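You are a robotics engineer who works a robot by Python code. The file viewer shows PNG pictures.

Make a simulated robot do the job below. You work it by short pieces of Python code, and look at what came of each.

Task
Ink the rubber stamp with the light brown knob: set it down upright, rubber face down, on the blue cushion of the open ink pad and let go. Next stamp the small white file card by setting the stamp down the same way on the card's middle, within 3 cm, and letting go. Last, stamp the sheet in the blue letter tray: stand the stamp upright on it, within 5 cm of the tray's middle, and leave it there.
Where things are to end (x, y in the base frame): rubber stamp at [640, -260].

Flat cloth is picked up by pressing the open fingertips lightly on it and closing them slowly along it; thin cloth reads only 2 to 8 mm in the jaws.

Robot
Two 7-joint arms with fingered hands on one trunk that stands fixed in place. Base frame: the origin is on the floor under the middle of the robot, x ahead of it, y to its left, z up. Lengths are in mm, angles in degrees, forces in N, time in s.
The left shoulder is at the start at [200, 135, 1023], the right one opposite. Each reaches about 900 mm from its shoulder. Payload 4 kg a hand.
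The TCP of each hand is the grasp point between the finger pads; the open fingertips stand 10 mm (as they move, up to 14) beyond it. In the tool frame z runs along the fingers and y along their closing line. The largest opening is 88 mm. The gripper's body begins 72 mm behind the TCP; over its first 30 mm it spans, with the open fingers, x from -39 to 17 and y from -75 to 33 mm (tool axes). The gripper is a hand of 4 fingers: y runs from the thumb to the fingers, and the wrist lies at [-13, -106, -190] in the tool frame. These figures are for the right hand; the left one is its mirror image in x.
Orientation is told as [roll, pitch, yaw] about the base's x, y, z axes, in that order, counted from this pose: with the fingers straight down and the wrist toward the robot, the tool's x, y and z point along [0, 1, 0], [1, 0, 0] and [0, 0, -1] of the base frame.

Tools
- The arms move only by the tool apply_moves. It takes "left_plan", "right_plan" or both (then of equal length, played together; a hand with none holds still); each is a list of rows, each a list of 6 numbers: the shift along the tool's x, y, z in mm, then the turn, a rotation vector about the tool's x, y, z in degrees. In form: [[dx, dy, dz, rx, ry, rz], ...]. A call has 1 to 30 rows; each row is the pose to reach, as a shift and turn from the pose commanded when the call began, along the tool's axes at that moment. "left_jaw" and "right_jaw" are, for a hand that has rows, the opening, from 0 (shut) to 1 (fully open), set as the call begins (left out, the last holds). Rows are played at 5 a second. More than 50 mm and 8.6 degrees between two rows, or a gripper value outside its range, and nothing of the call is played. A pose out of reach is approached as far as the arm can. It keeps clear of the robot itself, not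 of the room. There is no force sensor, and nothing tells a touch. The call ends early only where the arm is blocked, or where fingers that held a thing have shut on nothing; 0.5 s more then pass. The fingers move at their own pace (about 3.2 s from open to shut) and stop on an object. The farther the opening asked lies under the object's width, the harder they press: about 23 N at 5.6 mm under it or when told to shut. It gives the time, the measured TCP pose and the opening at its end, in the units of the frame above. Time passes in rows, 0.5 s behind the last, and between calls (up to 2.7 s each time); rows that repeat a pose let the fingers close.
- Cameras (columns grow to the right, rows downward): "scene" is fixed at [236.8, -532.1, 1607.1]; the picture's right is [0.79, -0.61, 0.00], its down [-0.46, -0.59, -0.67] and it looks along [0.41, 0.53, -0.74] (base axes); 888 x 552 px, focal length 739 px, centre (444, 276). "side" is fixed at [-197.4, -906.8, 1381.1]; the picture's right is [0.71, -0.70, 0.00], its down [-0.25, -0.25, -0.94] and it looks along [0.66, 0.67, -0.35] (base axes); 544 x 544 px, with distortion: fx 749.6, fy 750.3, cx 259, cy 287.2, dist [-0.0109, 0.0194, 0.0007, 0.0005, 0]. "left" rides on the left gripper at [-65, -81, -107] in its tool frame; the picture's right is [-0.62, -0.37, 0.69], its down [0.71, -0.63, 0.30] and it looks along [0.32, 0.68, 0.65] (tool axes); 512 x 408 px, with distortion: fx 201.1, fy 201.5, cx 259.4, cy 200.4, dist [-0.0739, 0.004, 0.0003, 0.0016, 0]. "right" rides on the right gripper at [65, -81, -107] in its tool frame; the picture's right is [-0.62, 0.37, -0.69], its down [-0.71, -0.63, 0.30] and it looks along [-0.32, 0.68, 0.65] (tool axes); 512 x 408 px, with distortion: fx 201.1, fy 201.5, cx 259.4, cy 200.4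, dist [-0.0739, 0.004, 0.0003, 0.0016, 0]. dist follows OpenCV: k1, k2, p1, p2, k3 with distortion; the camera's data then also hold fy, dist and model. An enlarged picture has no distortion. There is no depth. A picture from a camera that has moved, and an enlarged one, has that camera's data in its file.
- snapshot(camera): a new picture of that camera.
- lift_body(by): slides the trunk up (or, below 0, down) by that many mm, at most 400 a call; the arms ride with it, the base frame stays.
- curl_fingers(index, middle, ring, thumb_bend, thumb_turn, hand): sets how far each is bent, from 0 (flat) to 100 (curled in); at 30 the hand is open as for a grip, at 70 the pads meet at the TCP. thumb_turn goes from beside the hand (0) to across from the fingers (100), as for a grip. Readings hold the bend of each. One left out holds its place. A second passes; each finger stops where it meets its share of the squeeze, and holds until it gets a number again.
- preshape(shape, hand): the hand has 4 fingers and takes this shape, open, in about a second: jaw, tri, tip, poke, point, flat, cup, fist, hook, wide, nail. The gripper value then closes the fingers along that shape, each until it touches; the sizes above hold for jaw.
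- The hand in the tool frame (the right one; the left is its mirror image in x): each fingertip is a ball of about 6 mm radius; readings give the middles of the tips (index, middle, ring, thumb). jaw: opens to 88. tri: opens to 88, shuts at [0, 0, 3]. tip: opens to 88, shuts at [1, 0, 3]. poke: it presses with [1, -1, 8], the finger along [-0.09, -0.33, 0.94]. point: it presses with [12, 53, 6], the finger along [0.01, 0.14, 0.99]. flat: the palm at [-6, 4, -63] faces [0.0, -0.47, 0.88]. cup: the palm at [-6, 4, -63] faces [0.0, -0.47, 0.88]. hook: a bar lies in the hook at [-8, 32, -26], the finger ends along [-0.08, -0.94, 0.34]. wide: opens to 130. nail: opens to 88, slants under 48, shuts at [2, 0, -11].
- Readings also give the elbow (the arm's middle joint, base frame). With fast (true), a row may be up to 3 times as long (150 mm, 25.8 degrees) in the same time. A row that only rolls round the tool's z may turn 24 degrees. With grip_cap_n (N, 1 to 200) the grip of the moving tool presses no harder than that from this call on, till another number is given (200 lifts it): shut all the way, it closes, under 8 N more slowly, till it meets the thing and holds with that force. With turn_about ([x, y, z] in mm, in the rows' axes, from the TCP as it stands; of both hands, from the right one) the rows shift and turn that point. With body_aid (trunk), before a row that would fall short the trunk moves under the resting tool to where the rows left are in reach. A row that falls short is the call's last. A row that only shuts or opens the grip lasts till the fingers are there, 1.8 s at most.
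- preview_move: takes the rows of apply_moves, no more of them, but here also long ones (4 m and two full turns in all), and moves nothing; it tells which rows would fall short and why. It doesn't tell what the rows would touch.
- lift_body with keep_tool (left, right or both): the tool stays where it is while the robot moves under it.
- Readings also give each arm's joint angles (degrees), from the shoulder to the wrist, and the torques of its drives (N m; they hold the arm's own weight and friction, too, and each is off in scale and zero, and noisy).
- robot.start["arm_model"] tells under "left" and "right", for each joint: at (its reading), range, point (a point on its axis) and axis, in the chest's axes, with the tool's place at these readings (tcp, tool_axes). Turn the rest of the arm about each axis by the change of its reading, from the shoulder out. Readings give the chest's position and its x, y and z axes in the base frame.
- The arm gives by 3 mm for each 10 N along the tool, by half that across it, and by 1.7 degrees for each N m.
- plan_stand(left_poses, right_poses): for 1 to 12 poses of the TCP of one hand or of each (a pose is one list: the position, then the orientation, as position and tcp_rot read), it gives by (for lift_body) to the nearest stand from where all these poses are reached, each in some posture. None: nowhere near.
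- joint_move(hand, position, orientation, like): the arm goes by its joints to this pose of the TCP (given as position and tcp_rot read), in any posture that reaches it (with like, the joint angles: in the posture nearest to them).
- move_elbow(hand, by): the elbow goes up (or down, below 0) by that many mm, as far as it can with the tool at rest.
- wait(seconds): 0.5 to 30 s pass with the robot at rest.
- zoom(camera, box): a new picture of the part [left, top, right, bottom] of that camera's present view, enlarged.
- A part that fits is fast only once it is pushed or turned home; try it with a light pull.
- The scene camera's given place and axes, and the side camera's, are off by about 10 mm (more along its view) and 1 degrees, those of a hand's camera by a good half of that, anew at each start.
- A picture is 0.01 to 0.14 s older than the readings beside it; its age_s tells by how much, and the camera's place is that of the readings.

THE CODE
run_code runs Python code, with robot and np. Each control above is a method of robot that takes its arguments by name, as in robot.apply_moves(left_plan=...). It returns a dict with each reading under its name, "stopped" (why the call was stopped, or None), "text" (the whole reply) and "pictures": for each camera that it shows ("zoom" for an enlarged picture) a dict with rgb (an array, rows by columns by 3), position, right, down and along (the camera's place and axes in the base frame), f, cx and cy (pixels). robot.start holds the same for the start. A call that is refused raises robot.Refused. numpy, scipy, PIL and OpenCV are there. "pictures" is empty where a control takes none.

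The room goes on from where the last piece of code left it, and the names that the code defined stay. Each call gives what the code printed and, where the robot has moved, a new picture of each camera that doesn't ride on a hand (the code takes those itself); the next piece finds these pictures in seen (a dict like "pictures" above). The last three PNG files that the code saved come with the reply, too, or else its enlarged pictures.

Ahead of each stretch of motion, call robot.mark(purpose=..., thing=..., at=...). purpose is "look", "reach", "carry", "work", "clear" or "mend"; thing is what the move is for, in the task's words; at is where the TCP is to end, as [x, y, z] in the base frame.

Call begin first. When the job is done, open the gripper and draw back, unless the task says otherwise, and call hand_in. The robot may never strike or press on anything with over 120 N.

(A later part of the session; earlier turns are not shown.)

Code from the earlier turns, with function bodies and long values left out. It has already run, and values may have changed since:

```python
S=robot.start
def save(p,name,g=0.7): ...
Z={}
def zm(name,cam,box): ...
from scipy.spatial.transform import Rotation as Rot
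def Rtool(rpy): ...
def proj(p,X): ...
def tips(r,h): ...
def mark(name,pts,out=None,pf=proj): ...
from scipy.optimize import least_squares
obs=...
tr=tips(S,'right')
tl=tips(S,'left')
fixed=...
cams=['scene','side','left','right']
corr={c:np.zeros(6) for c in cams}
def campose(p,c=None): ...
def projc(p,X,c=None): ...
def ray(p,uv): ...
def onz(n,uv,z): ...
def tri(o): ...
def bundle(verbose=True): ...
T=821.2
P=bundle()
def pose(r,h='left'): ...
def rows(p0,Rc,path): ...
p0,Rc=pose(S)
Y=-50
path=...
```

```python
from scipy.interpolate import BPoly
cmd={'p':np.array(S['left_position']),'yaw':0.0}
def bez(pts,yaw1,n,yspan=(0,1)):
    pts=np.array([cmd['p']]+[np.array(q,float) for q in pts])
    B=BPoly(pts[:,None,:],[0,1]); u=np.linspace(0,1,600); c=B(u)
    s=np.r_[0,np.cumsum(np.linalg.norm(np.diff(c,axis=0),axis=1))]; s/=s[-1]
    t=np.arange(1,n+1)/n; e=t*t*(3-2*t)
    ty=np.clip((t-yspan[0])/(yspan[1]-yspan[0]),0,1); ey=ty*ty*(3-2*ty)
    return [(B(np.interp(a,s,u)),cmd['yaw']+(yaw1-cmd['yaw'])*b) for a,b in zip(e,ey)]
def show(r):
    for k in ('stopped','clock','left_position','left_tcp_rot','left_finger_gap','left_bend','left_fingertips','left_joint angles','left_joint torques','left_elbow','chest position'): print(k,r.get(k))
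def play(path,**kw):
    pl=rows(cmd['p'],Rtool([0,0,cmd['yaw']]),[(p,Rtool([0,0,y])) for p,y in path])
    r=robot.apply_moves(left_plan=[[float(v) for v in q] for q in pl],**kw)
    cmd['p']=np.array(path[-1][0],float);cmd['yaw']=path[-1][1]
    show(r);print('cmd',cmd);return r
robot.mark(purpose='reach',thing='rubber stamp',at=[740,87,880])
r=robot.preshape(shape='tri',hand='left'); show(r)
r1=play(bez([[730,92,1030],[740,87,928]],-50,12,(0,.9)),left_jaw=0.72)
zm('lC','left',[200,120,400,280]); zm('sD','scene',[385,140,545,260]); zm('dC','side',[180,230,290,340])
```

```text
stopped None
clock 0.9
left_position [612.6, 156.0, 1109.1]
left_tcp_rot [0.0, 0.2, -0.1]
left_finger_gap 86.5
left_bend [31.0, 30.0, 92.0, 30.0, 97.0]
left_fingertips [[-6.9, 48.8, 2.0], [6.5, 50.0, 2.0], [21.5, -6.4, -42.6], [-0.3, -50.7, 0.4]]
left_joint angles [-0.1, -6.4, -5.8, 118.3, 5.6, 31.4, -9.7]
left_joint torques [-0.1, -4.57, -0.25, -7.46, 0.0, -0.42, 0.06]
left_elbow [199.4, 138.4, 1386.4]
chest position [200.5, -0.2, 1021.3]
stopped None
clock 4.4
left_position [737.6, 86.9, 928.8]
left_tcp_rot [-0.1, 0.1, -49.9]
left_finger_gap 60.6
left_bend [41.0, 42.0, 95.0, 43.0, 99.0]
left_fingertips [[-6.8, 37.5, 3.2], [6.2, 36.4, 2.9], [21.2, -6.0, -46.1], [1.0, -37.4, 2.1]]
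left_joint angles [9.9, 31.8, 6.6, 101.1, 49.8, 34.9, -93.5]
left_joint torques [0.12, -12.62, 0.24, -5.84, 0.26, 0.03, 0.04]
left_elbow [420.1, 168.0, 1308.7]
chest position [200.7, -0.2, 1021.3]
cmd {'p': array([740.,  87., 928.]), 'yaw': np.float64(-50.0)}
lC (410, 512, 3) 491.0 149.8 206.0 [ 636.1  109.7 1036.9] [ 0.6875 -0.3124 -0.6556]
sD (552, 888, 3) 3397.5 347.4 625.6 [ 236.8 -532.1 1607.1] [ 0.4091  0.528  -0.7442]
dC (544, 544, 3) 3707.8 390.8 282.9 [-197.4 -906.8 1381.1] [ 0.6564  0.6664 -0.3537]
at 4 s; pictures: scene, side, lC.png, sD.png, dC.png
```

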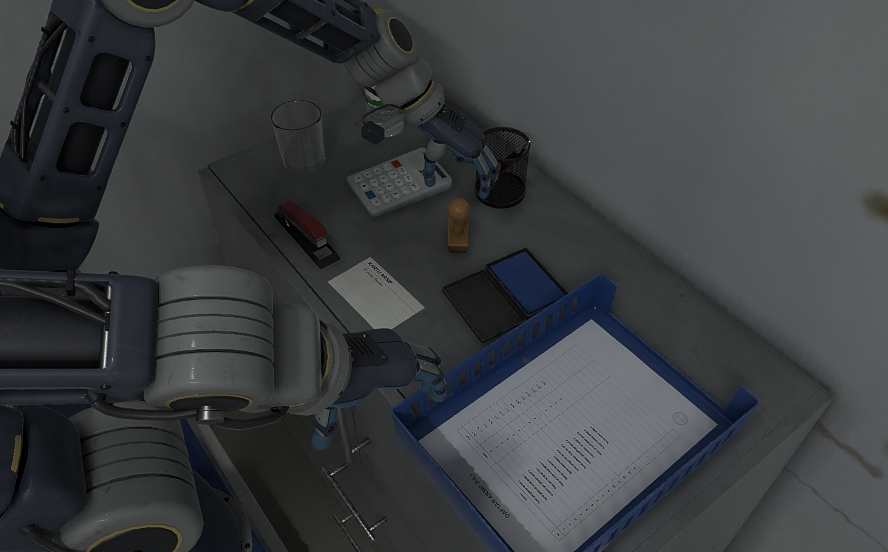

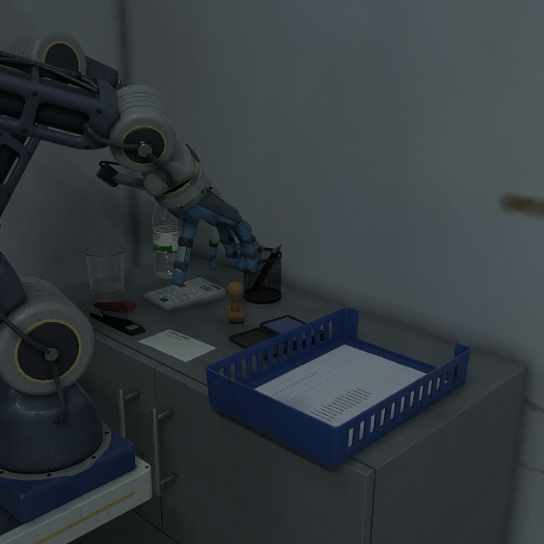

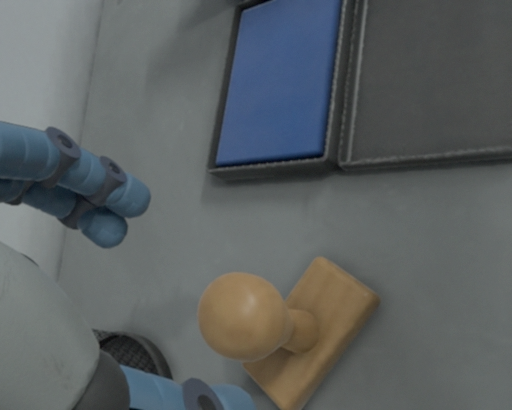

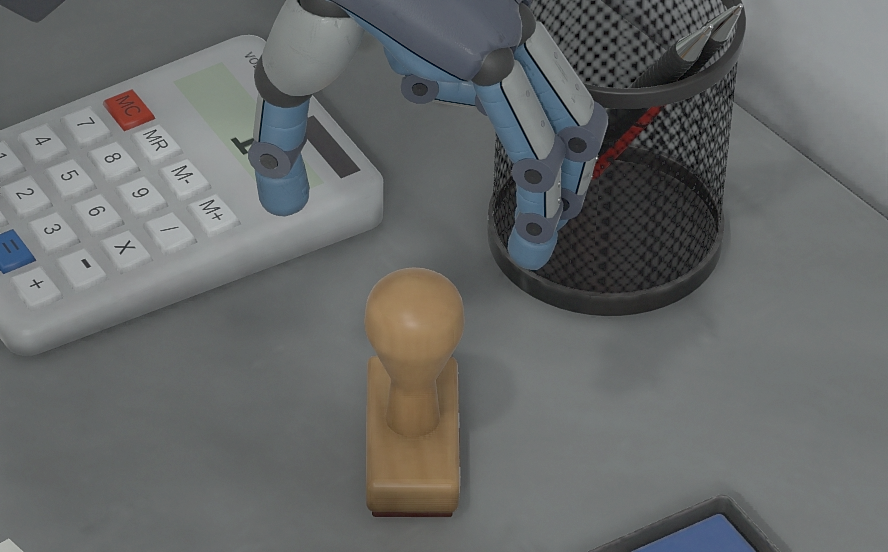

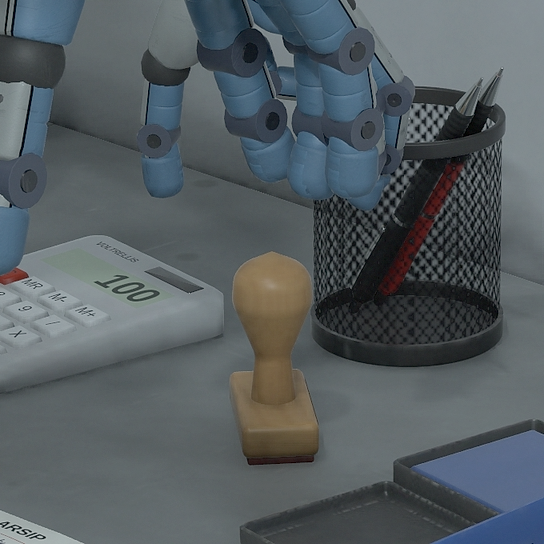

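```python
zm('lD','left',[230,70,500,330]); zm('lE','left',[215,165,365,335]); zm('rC','right',[130,0,215,75])
rr=robot.snapshot(camera='left'); print(rr['text'])
for n in ('lC','lE','sD','dC','rC'): print(n,[projc(Z[n],t).round(1) for t in tips(r1,'left')],projc(Z[n],P['knob']).round(1))
for k in ('cA','cB','cC','cD','p1','p2','p3','p4','l1','l2'): print(k,projc(Z['lD'],P[k]).round(1))
```

```text
lD (410, 512, 3) 266.2 86.8 205.8 [ 636.1  109.7 1036.9] [ 0.6875 -0.3124 -0.6556]
lE (410, 512, 3) 462.3 181.0 82.9 [ 636.1  109.7 1036.9] [ 0.6875 -0.3124 -0.6556]
rC (410, 512, 3) 830.5 658.4 945.0 [ 320.8 -160.9 1185.1] [ 0.6824 -0.323  -0.6557]
taken
lC [array([132.4, 195.1]), array([110.9, 223.3]), array([-20.2, 326.3]), array([217.2, 400.5])] [236.5 314.1]
lE [array([164.6,  72.6]), array([144.4,  99.2]), array([ 20.9, 196.2]), array([244.5, 266. ])] [262.6 184.7]
sD [array([525.8, 251.5]), array([530.2, 222.3]), array([406.1,  43.7]), array([289.3, 195.9])] [413.6 318.3]
dC [array([361.1, 195.7]), array([361.2, 184.2]), array([255.5,  48.3]), array([169.6, 180.8])] [271.5 291.6]
rC [array([352.3, 219.6]), array([350.1, 199.3]), array([302.8, -10.2]), array([178.4,  71.8])] [239.2 231.1]
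cA [444.8 396. ]
cB [360.5 149.8]
cC [611.6  89.6]
cD [921.5 478.1]
p1 [121.1 183.3]
p2 [176.3 177.1]
p3 [189.9  79.9]
p4 [136.1 100.2]
l1 [284.9 174. ]
l2 [288.5  45.7]
at 4 s; pictures: lD.png, lE.png, rC.png
```

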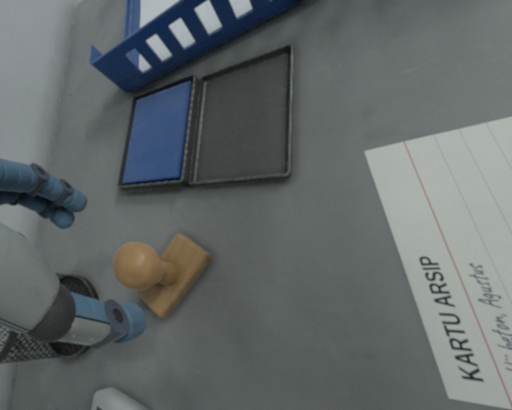

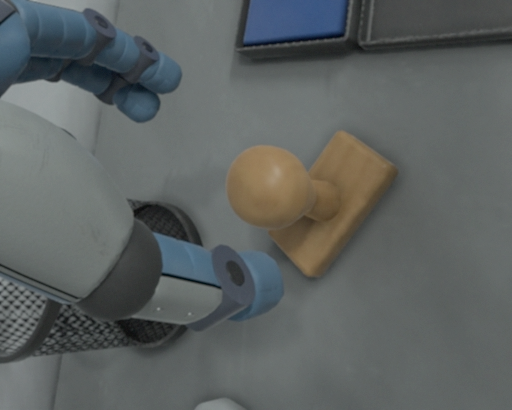

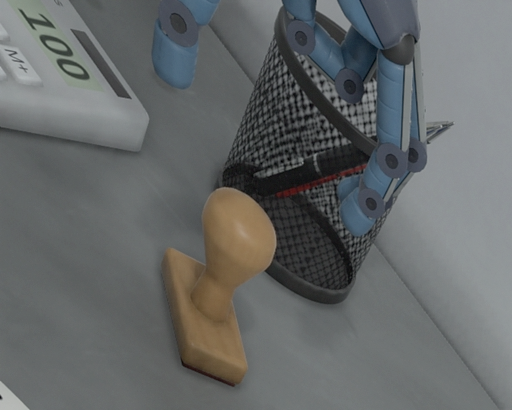

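```python
obs['knob'].update({'lE':(269,187),'lC':(243,316.5),'rC':(240,231),'sD':(414.5,318),'dC':(271.5,291)})
obs['cA']['lD']=(448,397);obs['cB']['lD']=(364,151)
obs['p1'].update({'lC':(215,165)});obs['p2'].update({'lC':(323,154)})
obs['p3']['lD']=(192,81);obs['p4']['lD']=(137,100)
obs['l1']['lD']=(290,176);obs['l2']['lD']=(292,45)
t1=tips(r1,'left')
fixed+=[('sD',t1[3],(284,196)),('sD',t1[0],(530,250)),('dC',t1[3],(163,181)),('dC',t1[0],(366,194)),('rC',t1[3],(174,72)),('rC',t1[0],(355,219)),('lE',t1[0],(163,74)),('lE',t1[1],(141,103))]
P=bundle()
print(tri({k:obs['knob'][k] for k in('lE','rC','sD','dC')}))
```

```text
p2 dA [-2.5  1.4]
p2 lC [-2.8 -0. ]
l2 rA [ 1.8 -0.5]
sF [ 1.1 -1.9] mm
sF [-0.7  0.2] mm
sF [-0.1  0.2] mm
dF [ 0.9 -0.1] mm
dF [-0.3  0.4] mm
dF [ 0.1 -0.1] mm
dF [-0.4  0.6] mm
sG [ 0.5 -1.9] mm
sG [-2.2 -0.2] mm
sG [0.8 0.1] mm
sG [0.3 0.7] mm
sD [ 2.  -0.4] mm
sD [-0.9 -0. ] mm
dC [ 3.  -0.5] mm
dC [-1.5  0.1] mm
rC [ 3.6 -0.4] mm
rC [-1.1 -0.1] mm
lE [2.1 0.4] mm
lE [ 2.8 -0.5] mm
scene [  6.   -10.87   7.95   0.13  -0.42  -0.28]
side [ 0.42 -1.99  9.35  0.68  0.65  0.19]
left [ 0.21  0.3   2.91 -0.17  0.67  0.79]
right [-9.77 -2.73  5.47  0.1  -0.13  0.57]
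cA [615.4 136.8 820.2] [0.9 0.8 1. ]
cB [621.8  10.1 820.4] [0.8 0.7 1. ]
cC [546.4   6.1 820.4] [0.9 0.9 1. ]
cD [540.  133.  820.4] [0.9 0.9 1.1]
knob [740.9  88.2 881.3] [1.1 0.8 1.1]
p1 [795.2  -1.8 833. ] [1.1 0.7 1. ]
p2 [733.8   6.  833.1] [1.  0.7 1. ]
p3 [720.6 -92.4 832.9] [1.  0.8 1. ]
p4 [ 782.  -100.3  833.1] [1.4 1.  1. ]
l1 [659.2  19.7 827. ] [0.9 0.8 1. ]
l2 [645.7 -86.1 827.1] [0.9 0.8 1. ]
sh1 [ 787.8 -145.9  824.2] [1.4 1.1 1.4]
ring [ 762.6 -321.8  824.2] [1.5 1.3 1.4]
tr1 [ 473.7 -131.5  884. ] [1.3 1.4 2. ]
eq [683.7 238.6 835.1] [2.1 2.6 2.6]
sh2 [ 792.9 -355.1  824.5] [1.6 1.4 1.6]
sh3 [ 742.6 -226.6  824.5] [1.2 1.  1.3]
sh4 [ 742.1 -196.5  824.9] [1.2 1.  1.4]
ru1 [714.2  74.2 820.1] [1.5 1.6 1.8]
ru2 [734.8  58.9 819.6] [1.6 1.6 1.8]
[740.89724867  88.11546109 881.36865593]
at 4 s; pictures: none, as the robot has not moved
```

```python
cmd['p']=np.array(r1['left_position'])
G=np.array([741.0,88.1,880.8])
robot.mark(purpose='reach',thing='rubber stamp',at=list(G))
r2=play(bez([[741,88.1,915],G],-50,5))
hold=lambda n:[(cmd['p'].copy(),cmd['yaw'])]*n
if np.linalg.norm(np.array(r2['left_position'])-G)<2.5:
    r3=play(hold(1),left_jaw=0.0,grip_cap_n=10)
zm('lF','left',[180,150,350,320]); zm('rD','right',[130,0,215,75]); zm('dD','side',[190,250,280,340])
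```

```text
stopped None
clock 5.7
left_position [741.2, 87.3, 880.6]
left_tcp_rot [-0.2, 0.1, -49.8]
left_finger_gap 60.6
left_bend [41.0, 42.0, 95.0, 43.0, 99.0]
left_fingertips [[-6.8, 37.5, 3.2], [6.2, 36.4, 2.9], [21.2, -6.0, -46.1], [1.0, -37.4, 2.1]]
left_joint angles [12.4, 37.5, 10.2, 101.8, 53.5, 29.7, -100.1]
left_joint torques [0.0, -13.25, 0.38, -6.07, 0.21, 0.01, 0.01]
left_elbow [444.3, 182.9, 1289.1]
chest position [200.8, -0.2, 1021.3]
cmd {'p': array([741. ,  88.1, 880.8]), 'yaw': np.float64(-50.0)}
stopped None
clock 8.0
left_position [741.3, 87.4, 880.9]
left_tcp_rot [-0.1, 0.1, -49.8]
left_finger_gap 27.4
left_bend [59.0, 61.0, 98.0, 56.0, 100.0]
left_fingertips [[-7.3, 17.4, 2.7], [6.8, 16.7, 3.1], [20.9, -6.3, -49.8], [-0.3, -20.0, 2.0]]
left_joint angles [12.4, 37.4, 10.2, 101.8, 53.5, 29.6, -100.2]
left_joint torques [-0.04, -13.03, 0.55, -5.9, 0.2, 0.07, 0.06]
left_elbow [442.5, 179.8, 1286.2]
chest position [200.8, -0.2, 1021.3]
cmd {'p': array([741. ,  88.1, 880.8]), 'yaw': np.float64(-50.0)}
lF (410, 512, 3) 468.6 242.7 119.3 [640.6 108.8 988.6] [ 0.6866 -0.3132 -0.6561]
rD (410, 512, 3) 830.5 658.4 945.0 [ 320.9 -160.9 1185.1] [ 0.6824 -0.323  -0.6557]
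dD (544, 544, 3) 4527.0 417.0 224.9 [-197.4 -906.8 1381.1] [ 0.6564  0.6664 -0.3537]
at 8 s; pictures: scene, side, lF.png, rD.png, dD.png
```

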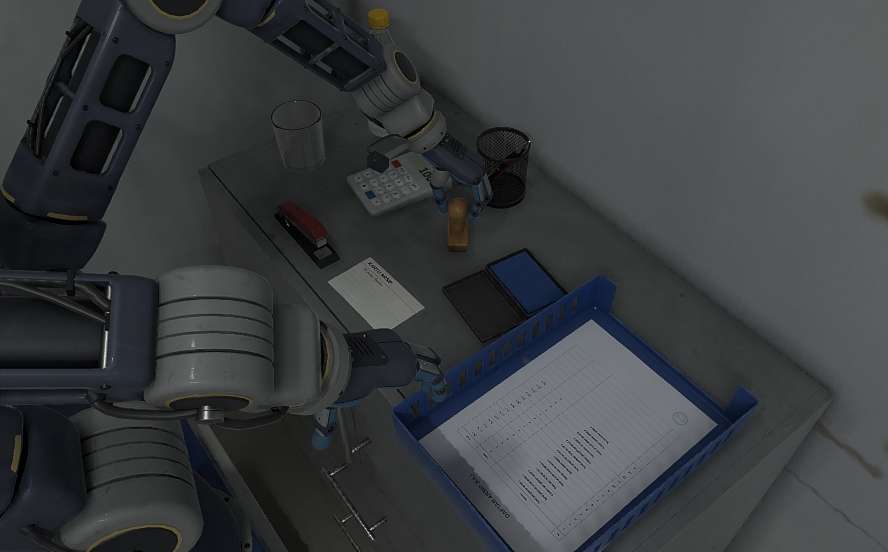

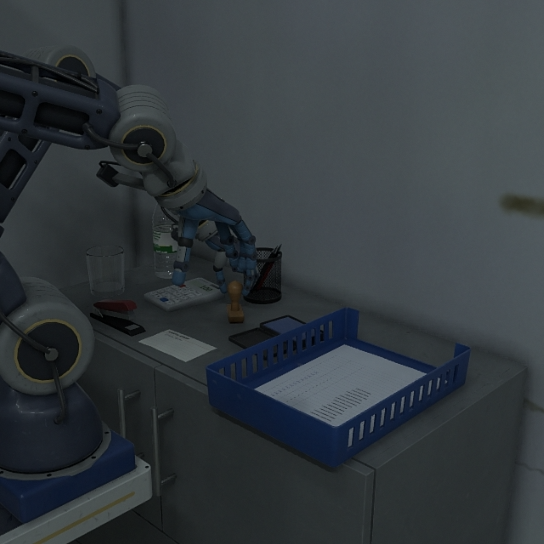

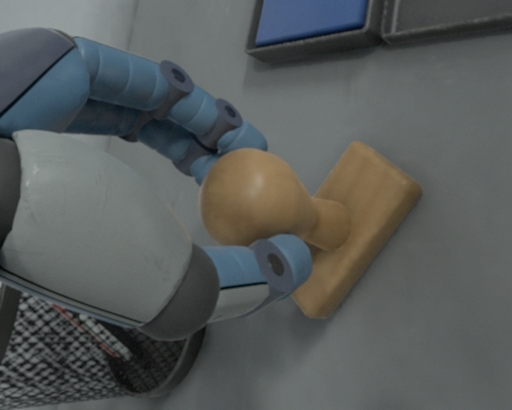

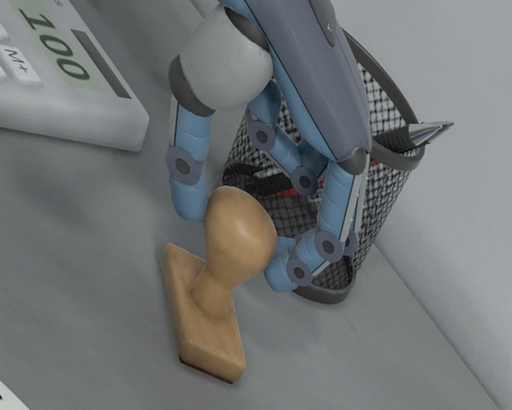

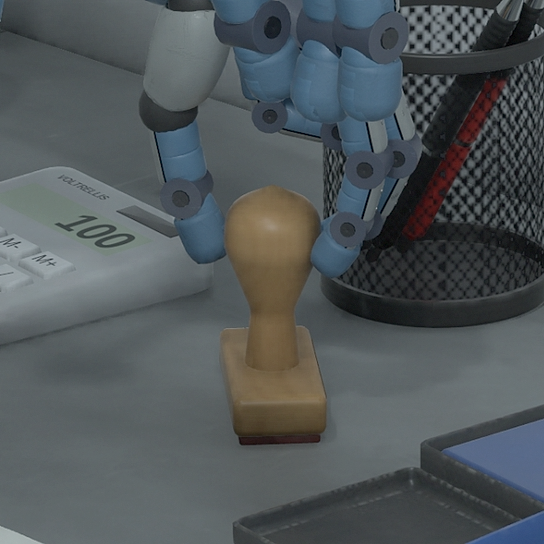

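```python
PAD=np.mean([P[k] for k in('p1','p2','p3','p4')],axis=0); CARD=np.mean([P[k] for k in('cA','cB','cC','cD')],axis=0); print(PAD,CARD)
robot.mark(purpose='carry',thing='rubber stamp to the blue cushion of the ink pad',at=[758.5,-47,893])
r4=play(bez([[741,88,955],[758.5,-47,955],[758.5,-47,906]],-20,12,(.15,.9)))
zm('lG','left',[180,150,350,320]); zm('rE','right',[160,40,245,130]); zm('sE','scene',[465,225,590,325])
```

```text
[757.8837767  -47.09588459 833.02633592] [580.88117508  71.49874132 820.33623379]
stopped None
clock 10.8
left_position [759.6, -46.9, 905.1]
left_tcp_rot [0.2, 0.2, -20.1]
left_finger_gap 24.2
left_bend [59.0, 61.0, 100.0, 58.0, 100.0]
left_fingertips [[-7.3, 17.4, 2.7], [8.0, 16.1, 2.6], [21.5, -4.5, -54.1], [-0.3, -20.0, 2.0]]
left_joint angles [-24.0, 34.6, -10.6, 101.5, 46.6, 10.5, -46.4]
left_joint torques [0.38, -13.27, -0.67, -5.99, 0.12, -0.36, 0.01]
left_elbow [419.0, 48.1, 1301.3]
chest position [200.8, -0.4, 1021.3]
cmd {'p': array([758.5, -47. , 906. ]), 'yaw': np.float64(-20.0)}
lG (410, 512, 3) 468.6 242.7 119.3 [ 662.1  -79.5 1013.3] [ 0.7514  0.0718 -0.6559]
rE (410, 512, 3) 808.1 501.5 694.7 [ 320.8 -161.2 1185.1] [ 0.6824 -0.323  -0.6557]
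sE (552, 888, 3) 4077.0 -16.9 281.5 [ 236.8 -532.1 1607.1] [ 0.4091  0.528  -0.7442]
at 11 s; pictures: scene, side, lG.png, rE.png, sE.png
```

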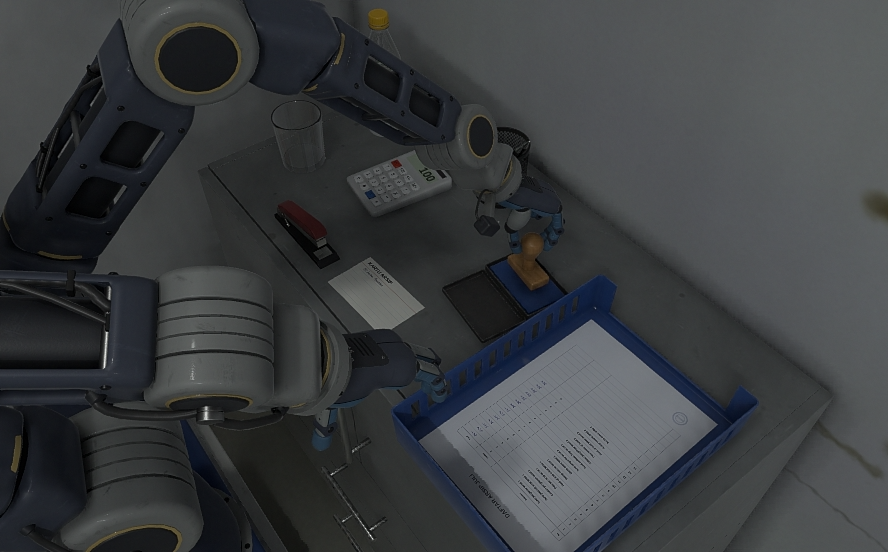

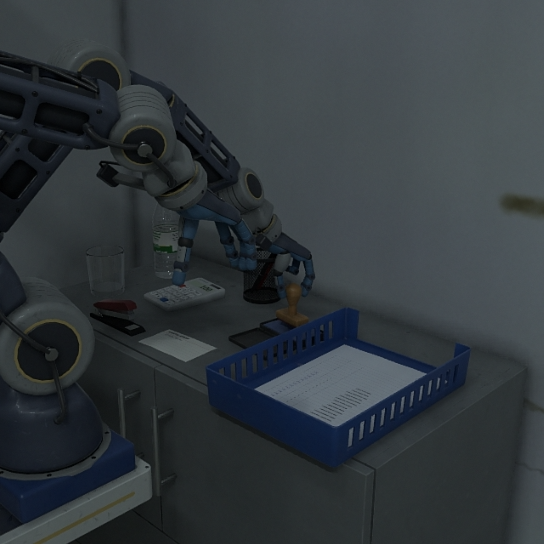

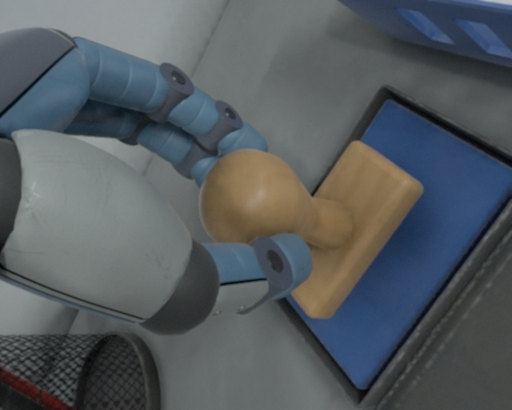

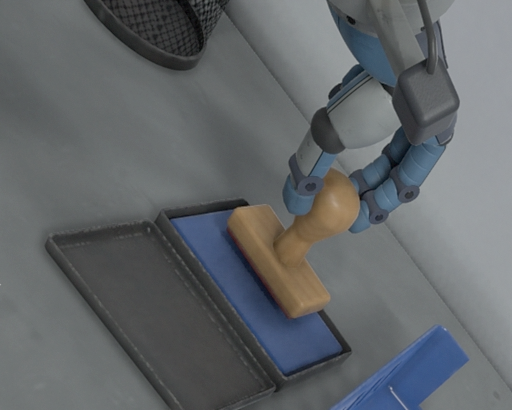

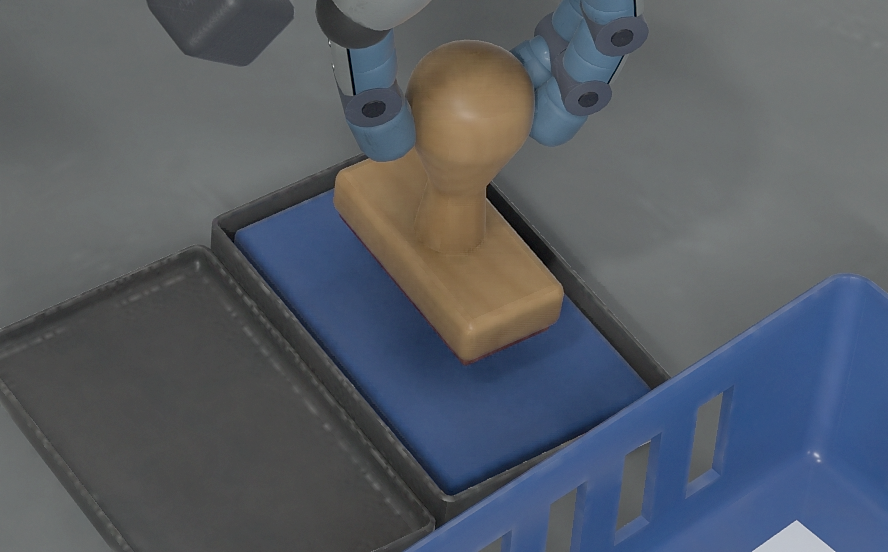

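```python
c=tri({'sE':(467,363),'rE':(289,319)}); k=tri({'sE':(470,103),'rE':(331,201),'lG':(250,199)}); print(c,k)
r5=play(bez([[758.5,-47,892.8]],-20,3))
zm('lH','left',[180,150,350,320]); zm('dE','side',[245,270,335,360]); zm('sH','scene',[465,225,590,325])
```

```text
[743.51657684 -71.50770333 845.59996369] [759.26267086 -47.73132341 908.09043337]
stopped None
clock 11.9
left_position [759.3, -46.9, 893.9]
left_tcp_rot [0.2, 0.2, -20.1]
left_finger_gap 24.1
left_bend [59.0, 61.0, 100.0, 58.0, 100.0]
left_fingertips [[-7.3, 17.4, 2.7], [8.0, 16.1, 2.6], [21.5, -4.5, -54.1], [-0.3, -20.0, 2.0]]
left_joint angles [-21.6, 35.7, -7.4, 101.9, 47.3, 8.3, -48.0]
left_joint torques [0.24, -11.94, -0.98, -5.73, -0.04, -0.25, 0.01]
left_elbow [424.9, 47.9, 1292.8]
chest position [200.7, -0.4, 1021.3]
cmd {'p': array([758.5, -47. , 892.8]), 'yaw': np.float64(-20.0)}
lH (410, 512, 3) 468.6 242.7 119.3 [ 662.   -79.8 1000.7] [ 0.7517  0.0716 -0.6557]
dE (544, 544, 3) 4527.0 84.6 104.1 [-197.4 -906.8 1381.1] [ 0.6564  0.6664 -0.3537]
sH (552, 888, 3) 4077.0 -16.9 281.5 [ 236.8 -532.1 1607.1] [ 0.4091  0.528  -0.7442]
at 12 s; pictures: scene, side, lH.png, dE.png, sH.png
```

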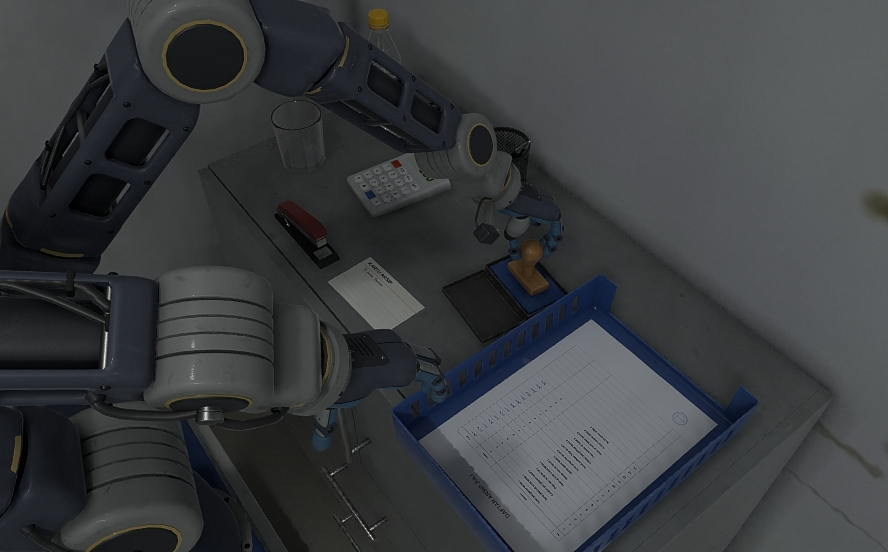

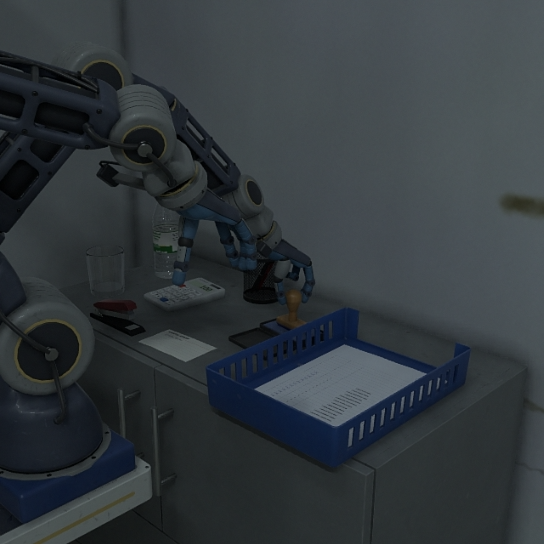

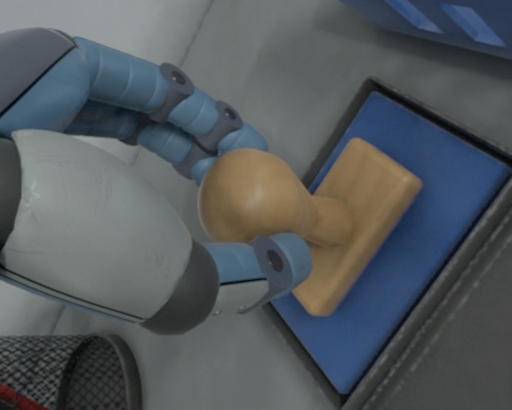

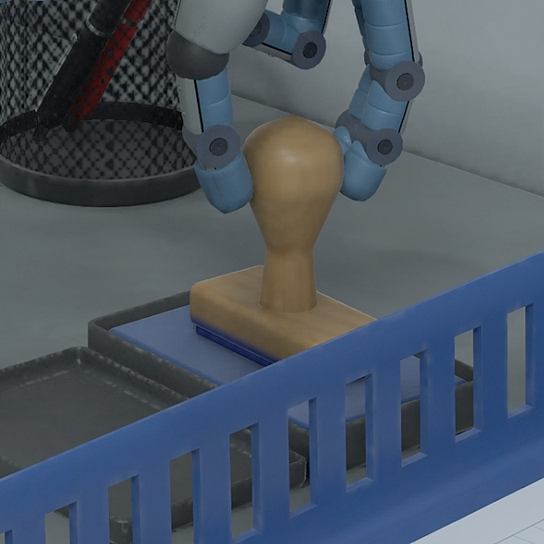

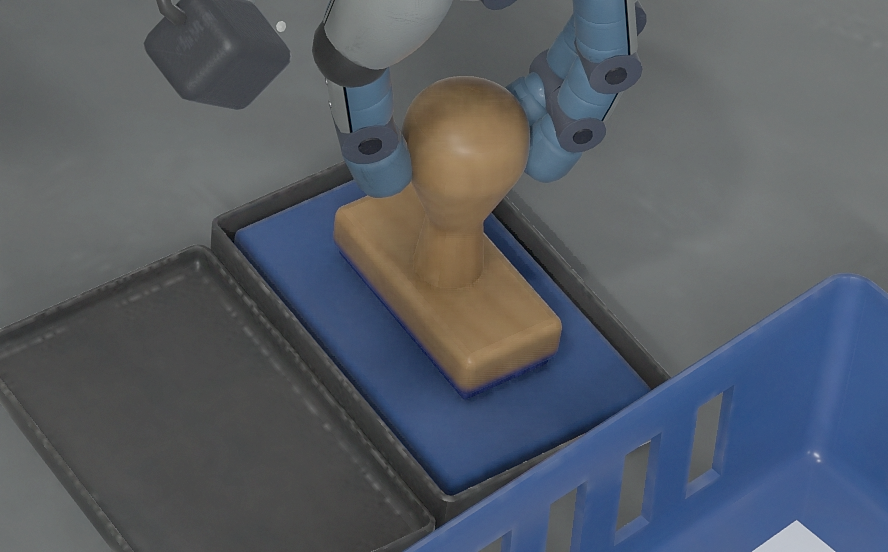

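```python
robot.mark(purpose='clear',thing='rubber stamp',at=[758.5,-47,893])
r6=play(hold(1),left_jaw=0.72)
zm('lI','left',[180,150,350,320]); zm('dG','side',[245,270,335,360]); zm('sI','scene',[465,225,590,325])
```

```text
stopped None
clock 13.2
left_position [759.3, -47.5, 892.8]
left_tcp_rot [0.2, 0.2, -20.1]
left_finger_gap 64.1
left_bend [41.0, 41.0, 96.0, 41.0, 99.0]
left_fingertips [[-6.1, 38.0, 3.7], [8.0, 37.8, 3.0], [21.1, -5.8, -47.6], [0.1, -39.2, 1.9]]
left_joint angles [-21.6, 35.8, -7.4, 101.9, 47.3, 8.3, -48.1]
left_joint torques [0.04, -13.35, -0.7, -6.2, -0.01, -0.3, 0.05]
left_elbow [424.9, 47.9, 1292.8]
chest position [200.8, -0.4, 1021.3]
cmd {'p': array([758.5, -47. , 892.8]), 'yaw': np.float64(-20.0)}
lI (410, 512, 3) 468.6 242.7 119.3 [662.8 -80.3 999.2] [ 0.7519  0.0715 -0.6554]
dG (544, 544, 3) 4527.0 84.6 104.1 [-197.4 -906.8 1381.1] [ 0.6564  0.6664 -0.3537]
sI (552, 888, 3) 4077.0 -16.9 281.5 [ 236.8 -532.1 1607.1] [ 0.4091  0.528  -0.7442]
at 13 s; pictures: scene, side, lI.png, dG.png, sI.png
```

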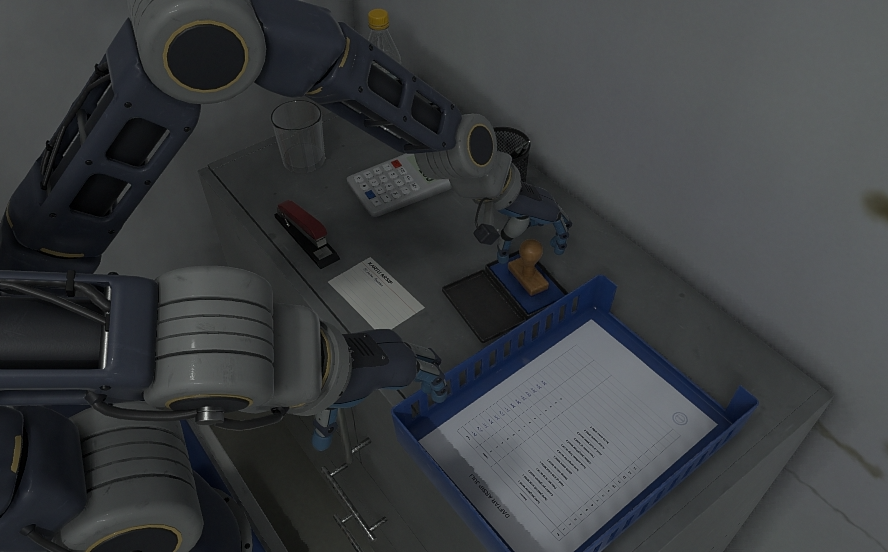

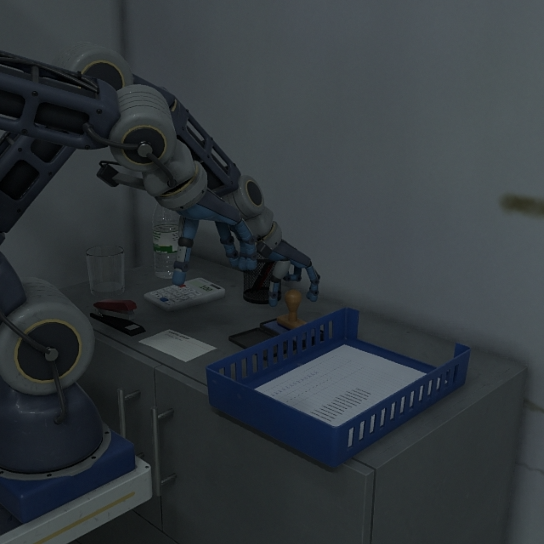

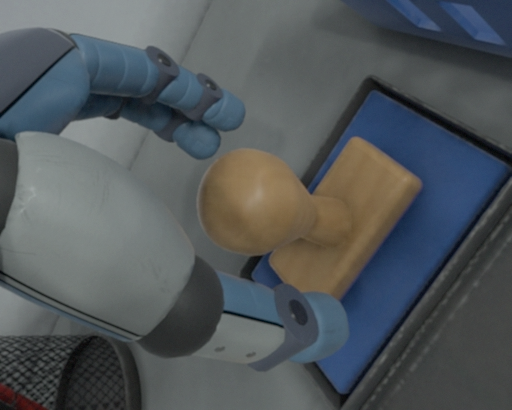

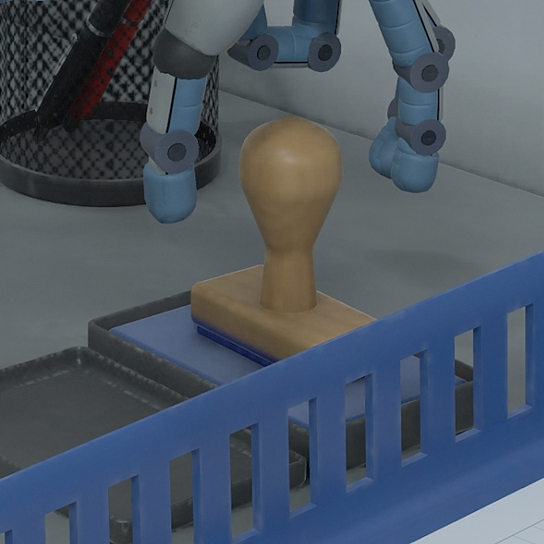

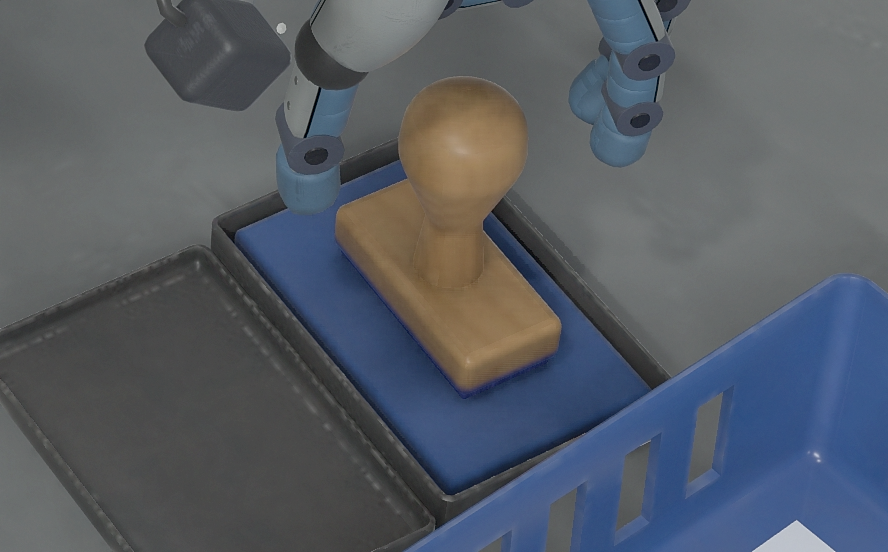

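```python
robot.wait(seconds=1.0)
robot.mark(purpose='reach',thing='rubber stamp',at=[758.5,-47,893])
r7=play(hold(1),left_jaw=0.0,grip_cap_n=10)
assert 20<r7['left_finger_gap']<33
robot.mark(purpose='carry',thing='rubber stamp to the middle of the white file card',at=[581,71.5,879.5])
r8=play(bez([[758.5,-47,960],[581.5,71.5,955],[581.5,71.5,891]],-9.5,13,(.15,.9)))
zm('lJ','left',[150,120,400,350]); zm('dH','side',[130,280,230,380]); zm('sJ','scene',[315,235,440,335])
```

```text
stopped None
clock 16.7
left_position [759.2, -47.5, 892.7]
left_tcp_rot [0.2, 0.2, -20.1]
left_finger_gap 21.9
left_bend [61.0, 62.0, 98.0, 58.0, 100.0]
left_fingertips [[-8.0, 15.3, 2.6], [6.7, 14.1, 3.4], [21.1, -4.9, -51.1], [0.4, -20.3, 1.9]]
left_joint angles [-21.6, 35.8, -7.3, 101.9, 47.3, 8.2, -48.1]
left_joint torques [-0.07, -13.5, -0.7, -6.38, 0.02, -0.28, 0.07]
left_elbow [424.9, 47.9, 1292.8]
chest position [200.8, -0.4, 1021.3]
cmd {'p': array([758.5, -47. , 892.8]), 'yaw': np.float64(-20.0)}
stopped None
clock 19.8
left_position [583.1, 71.5, 891.6]
left_tcp_rot [0.0, 0.3, -9.7]
left_finger_gap 15.2
left_bend [65.0, 67.0, 100.0, 61.0, 100.0]
left_fingertips [[-6.6, 12.0, 3.0], [7.1, 10.6, 2.4], [22.0, -3.7, -54.9], [1.2, -16.3, 2.4]]
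left_joint angles [28.5, 17.7, 38.8, 143.1, 30.6, -16.6, -36.8]
left_joint torques [0.16, -7.16, 0.35, -4.82, -0.19, -0.31, 0.08]
left_elbow [331.9, 179.2, 1358.3]
chest position [200.6, -0.2, 1021.3]
cmd {'p': array([581.5,  71.5, 891. ]), 'yaw': np.float64(-9.5)}
lJ (410, 512, 3) 333.5 227.1 139.8 [492.3  23.1 999.6] [ 0.7265  0.2054 -0.6558]
dH (544, 544, 3) 4073.1 701.5 39.7 [-197.4 -906.8 1381.1] [ 0.6564  0.6664 -0.3537]
sJ (552, 888, 3) 4077.0 811.1 226.3 [ 236.8 -532.1 1607.1] [ 0.4091  0.528  -0.7442]
at 20 s; pictures: scene, side, lJ.png, dH.png, sJ.png
```

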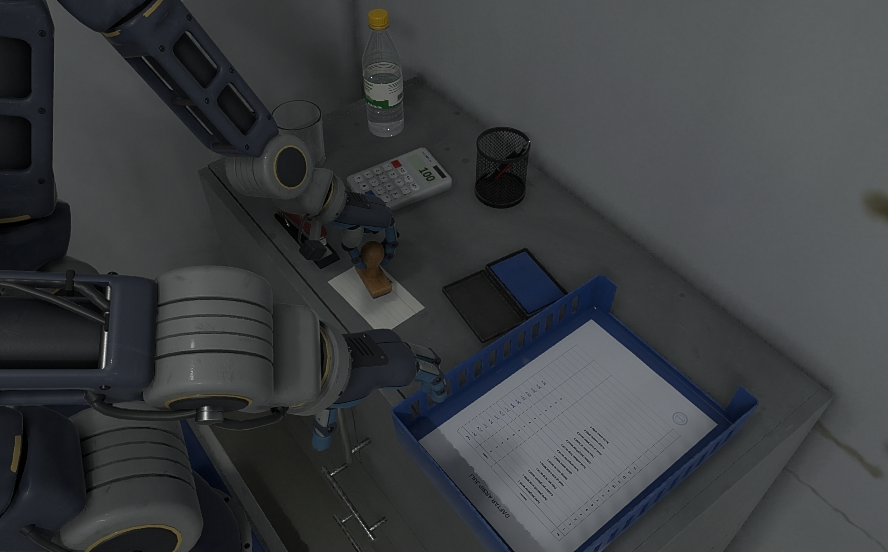

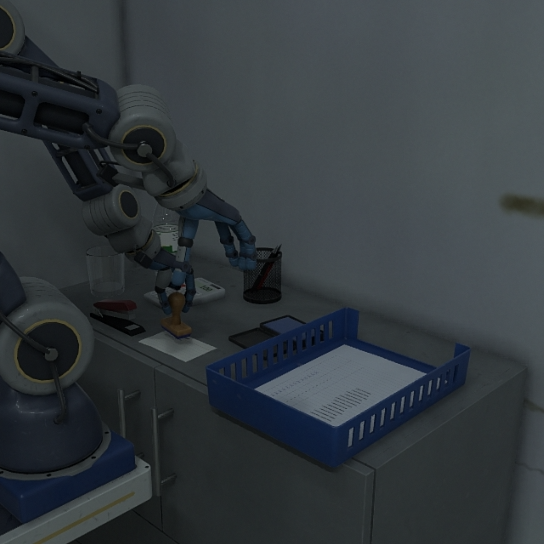

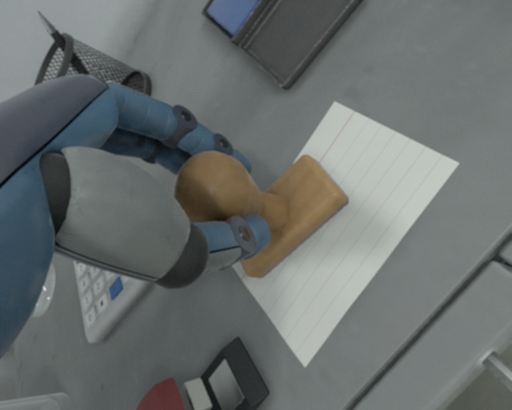

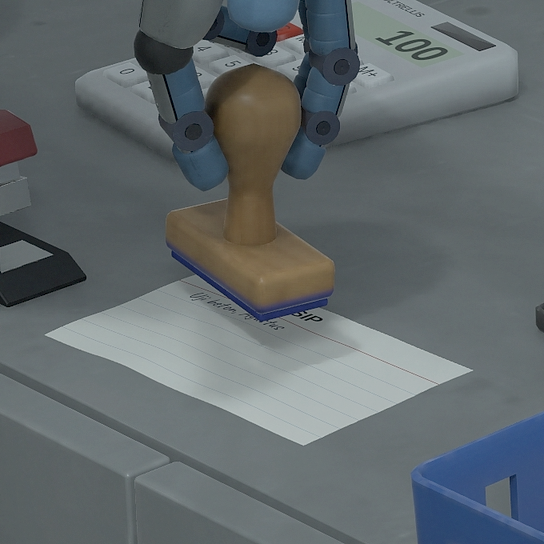

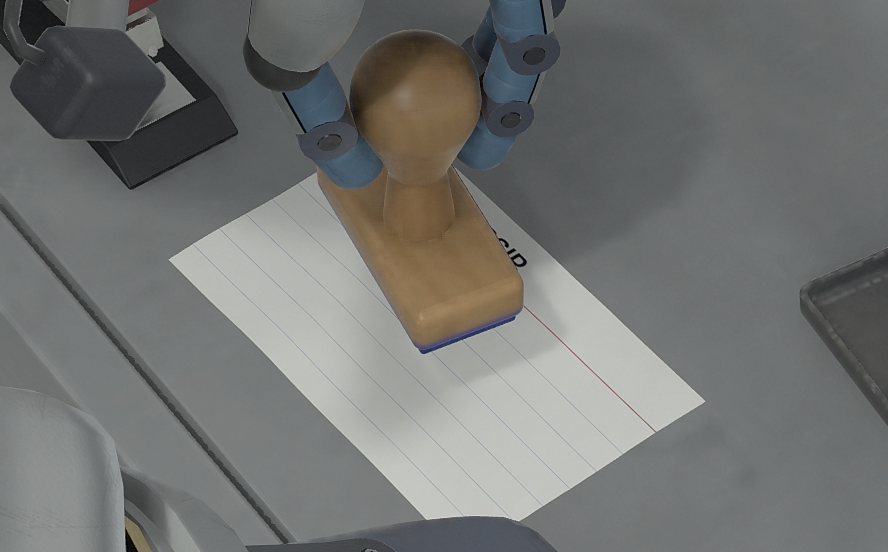

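```python
zm('rF','right',[55,10,150,125]); zm('dI','side',[140,275,230,365]); zm('lK','left',[180,150,350,320])
print(robot.snapshot(camera='left').keys())
```

```text
rF (410, 512, 3) 528.6 737.3 614.8 [ 320.5 -161.2 1185.3] [ 0.6826 -0.323  -0.6556]
dI (544, 544, 3) 4527.0 719.1 74.1 [-197.4 -906.8 1381.1] [ 0.6564  0.6664 -0.3537]
lK (410, 512, 3) 468.6 242.7 119.3 [492.3  23.1 999.6] [ 0.7265  0.2054 -0.6558]
dict_keys(['stopped', 'text', 'taken', 'pictures'])
at 20 s; pictures: rF.png, dI.png, lK.png
```

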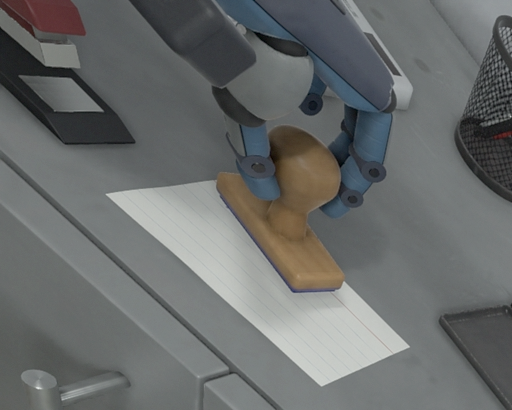

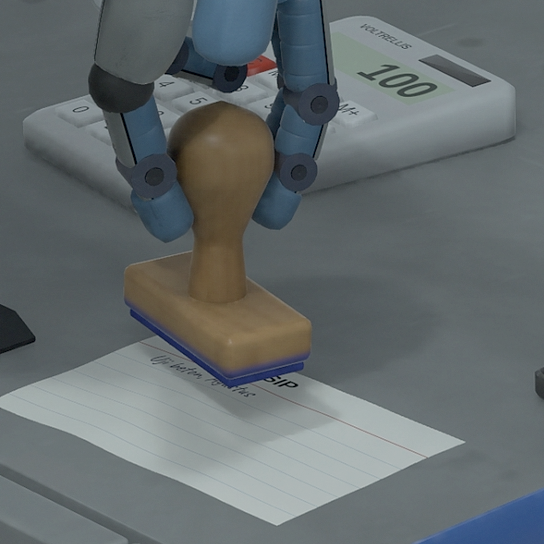

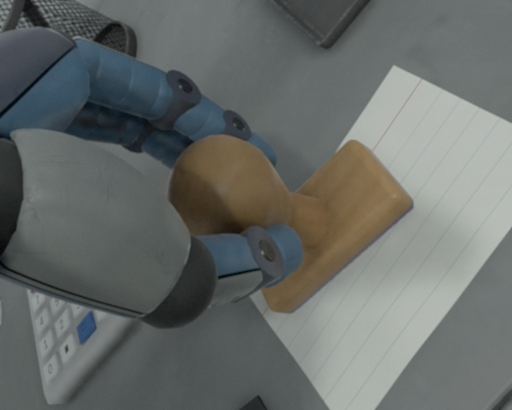

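```python
# model: x long axis, y across ; a = near corner on the robot's side, b = near corner on the wall side, c = far corner robot's side
M={'a':(-27.2,12.8,0),'b':(-27.2,-12.8,0),'c':(27.2,12.8,0),'d':(27.2,-12.8,0),'k':(0,0,61.2)}
def fit(o,x0):
    def f(x):
        R=Rot.from_euler('zxy',x[3:],degrees=True).as_matrix()
        return np.concatenate([(projc(Z[n],x[:3]+R@np.array(M[m]))-uv)*np.linalg.norm(x[:3]-Z[n]['position'])/Z[n]['f'] for n,m,uv in o])
    s=least_squares(f,x0); R=Rot.from_euler('zxy',s.x[3:],degrees=True).as_matrix()
    print('pose',s.x.round(1),'up',R[:,2].round(3),'res',f(s.x).round(1))
    for m in M: print(m,(s.x[:3]+R@np.array(M[m])).round(1))
    return s.x[:3],R
c,Rs=fit([('dI','a',(231,387)),('dI','b',(304,370)),('dI','c',(131,315)),('sJ','a',(422,353)),('sJ','b',(516,319)),('rF','a',(293,293)),('rF','b',(335,291)),
 ('sJ','k',(415,94)),('dI','k',(220,152)),('lK','k',(221,186))],[581,71,840,80,0,0])
for n,uv,k in(('dI',(465,441),'cB'),('sJ',(705,401),'cB'),('rF',(410,348),'cB'),('lK',(393,65),'cB')): print(n,projc(Z[n],P[k])-uv)
```

```text
pose [580.5  73.3 845.5  82.4   3.3   2.3] up [ 0.041 -0.058  0.997] res [-0.7 -0.7 -0.3 -1.   0.4  0.6  0.1  0.3 -0.1 -0.2  0.1  0.1 -0.1 -0.3
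  1.   0.3  1.1 -0.5  1.1  1. ]
a [564.2  48.1 844.7]
b [589.6  44.7 843.5]
c [571.5 101.9 847.6]
d [596.9  98.6 846.3]
k [583.   69.8 906.6]
dI [ 0.33381319 -0.15930274]
sJ [0.41774517 1.31381081]
rF [-0.29841214 -1.13510687]
lK [2.4092569  1.82126332]
at 20 s; pictures: none, as the robot has not moved
```

```python
cmd['R']=Rtool([0,0,cmd['yaw']])
def playR(path,**kw):
    pl=[[float(v) for v in q] for q in rows(cmd['p'],cmd['R'],path)]
    r=robot.apply_moves(left_plan=pl,**kw)
    cmd['p']=np.array(path[-1][0],float);cmd['R']=path[-1][1]
    show(r);print('cmd',cmd['p']);return r
up=Rs[:,2]; ax=np.cross(up,[0,0,1.])
dR=Rot.from_euler('z',6,degrees=True)*Rot.from_rotvec(ax*0.85)
goal=np.array([CARD[0]+1,CARD[1],CARD[2]-1.2])
path=[]
for s,w in((.15,.3),(.45,.75),(.75,1),(.93,1),(1,1)):
    d=Rot.from_rotvec(dR.as_rotvec()*w).as_matrix()
    path.append((c+(goal-c)*s+d@(cmd['p']-c),d@cmd['R']))
pv=robot.preview_move(left_plan=[[float(v) for v in q] for q in rows(cmd['p'],cmd['R'],path)])['text'];print(pv,path[-1][0])
if 'every row is in reach' in pv:
    robot.mark(purpose='carry',thing='rubber stamp to the middle of the white file card',at=[float(v) for v in path[-1][0]])
    r9=playR(path)
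    zm('rG','right',[55,10,150,125]); zm('dJ','side',[140,275,230,365]); zm('sK','scene',[315,235,440,335])
```

```text
every row is in reach
left fingertips at the last pose, as now bent (base frame): [[594.0, 64.0, 863.0], [593.0, 79.0, 862.0], [577.0, 96.0, 919.0], [566.0, 74.0, 862.0]] [581.22425289  71.85349469 864.66034217]
stopped None
clock 21.1
left_position [582.8, 71.9, 865.3]
left_tcp_rot [-2.6, -2.3, -3.4]
left_finger_gap 15.8
left_bend [65.0, 67.0, 100.0, 60.0, 100.0]
left_fingertips [[-8.0, 11.7, 2.1], [7.1, 10.6, 2.4], [22.0, -3.7, -54.9], [1.2, -15.6, 0.9]]
left_joint angles [30.3, 25.1, 42.4, 145.8, 30.6, -29.4, -32.1]
left_joint torques [0.18, -6.76, 0.61, -2.86, -0.24, -0.38, 0.12]
left_elbow [369.3, 203.3, 1337.8]
chest position [200.5, -0.2, 1021.5]
cmd [581.22425289  71.85349469 864.66034217]
rG (410, 512, 3) 528.6 737.3 614.8 [ 320.4 -161.2 1185.4] [ 0.6827 -0.323  -0.6555]
dJ (544, 544, 3) 4527.0 719.1 74.1 [-197.4 -906.8 1381.1] [ 0.6564  0.6664 -0.3537]
sK (552, 888, 3) 4077.0 811.1 226.3 [ 236.8 -532.1 1607.1] [ 0.4091  0.528  -0.7442]
at 21 s; pictures: scene, side, rG.png, dJ.png, sK.png
```

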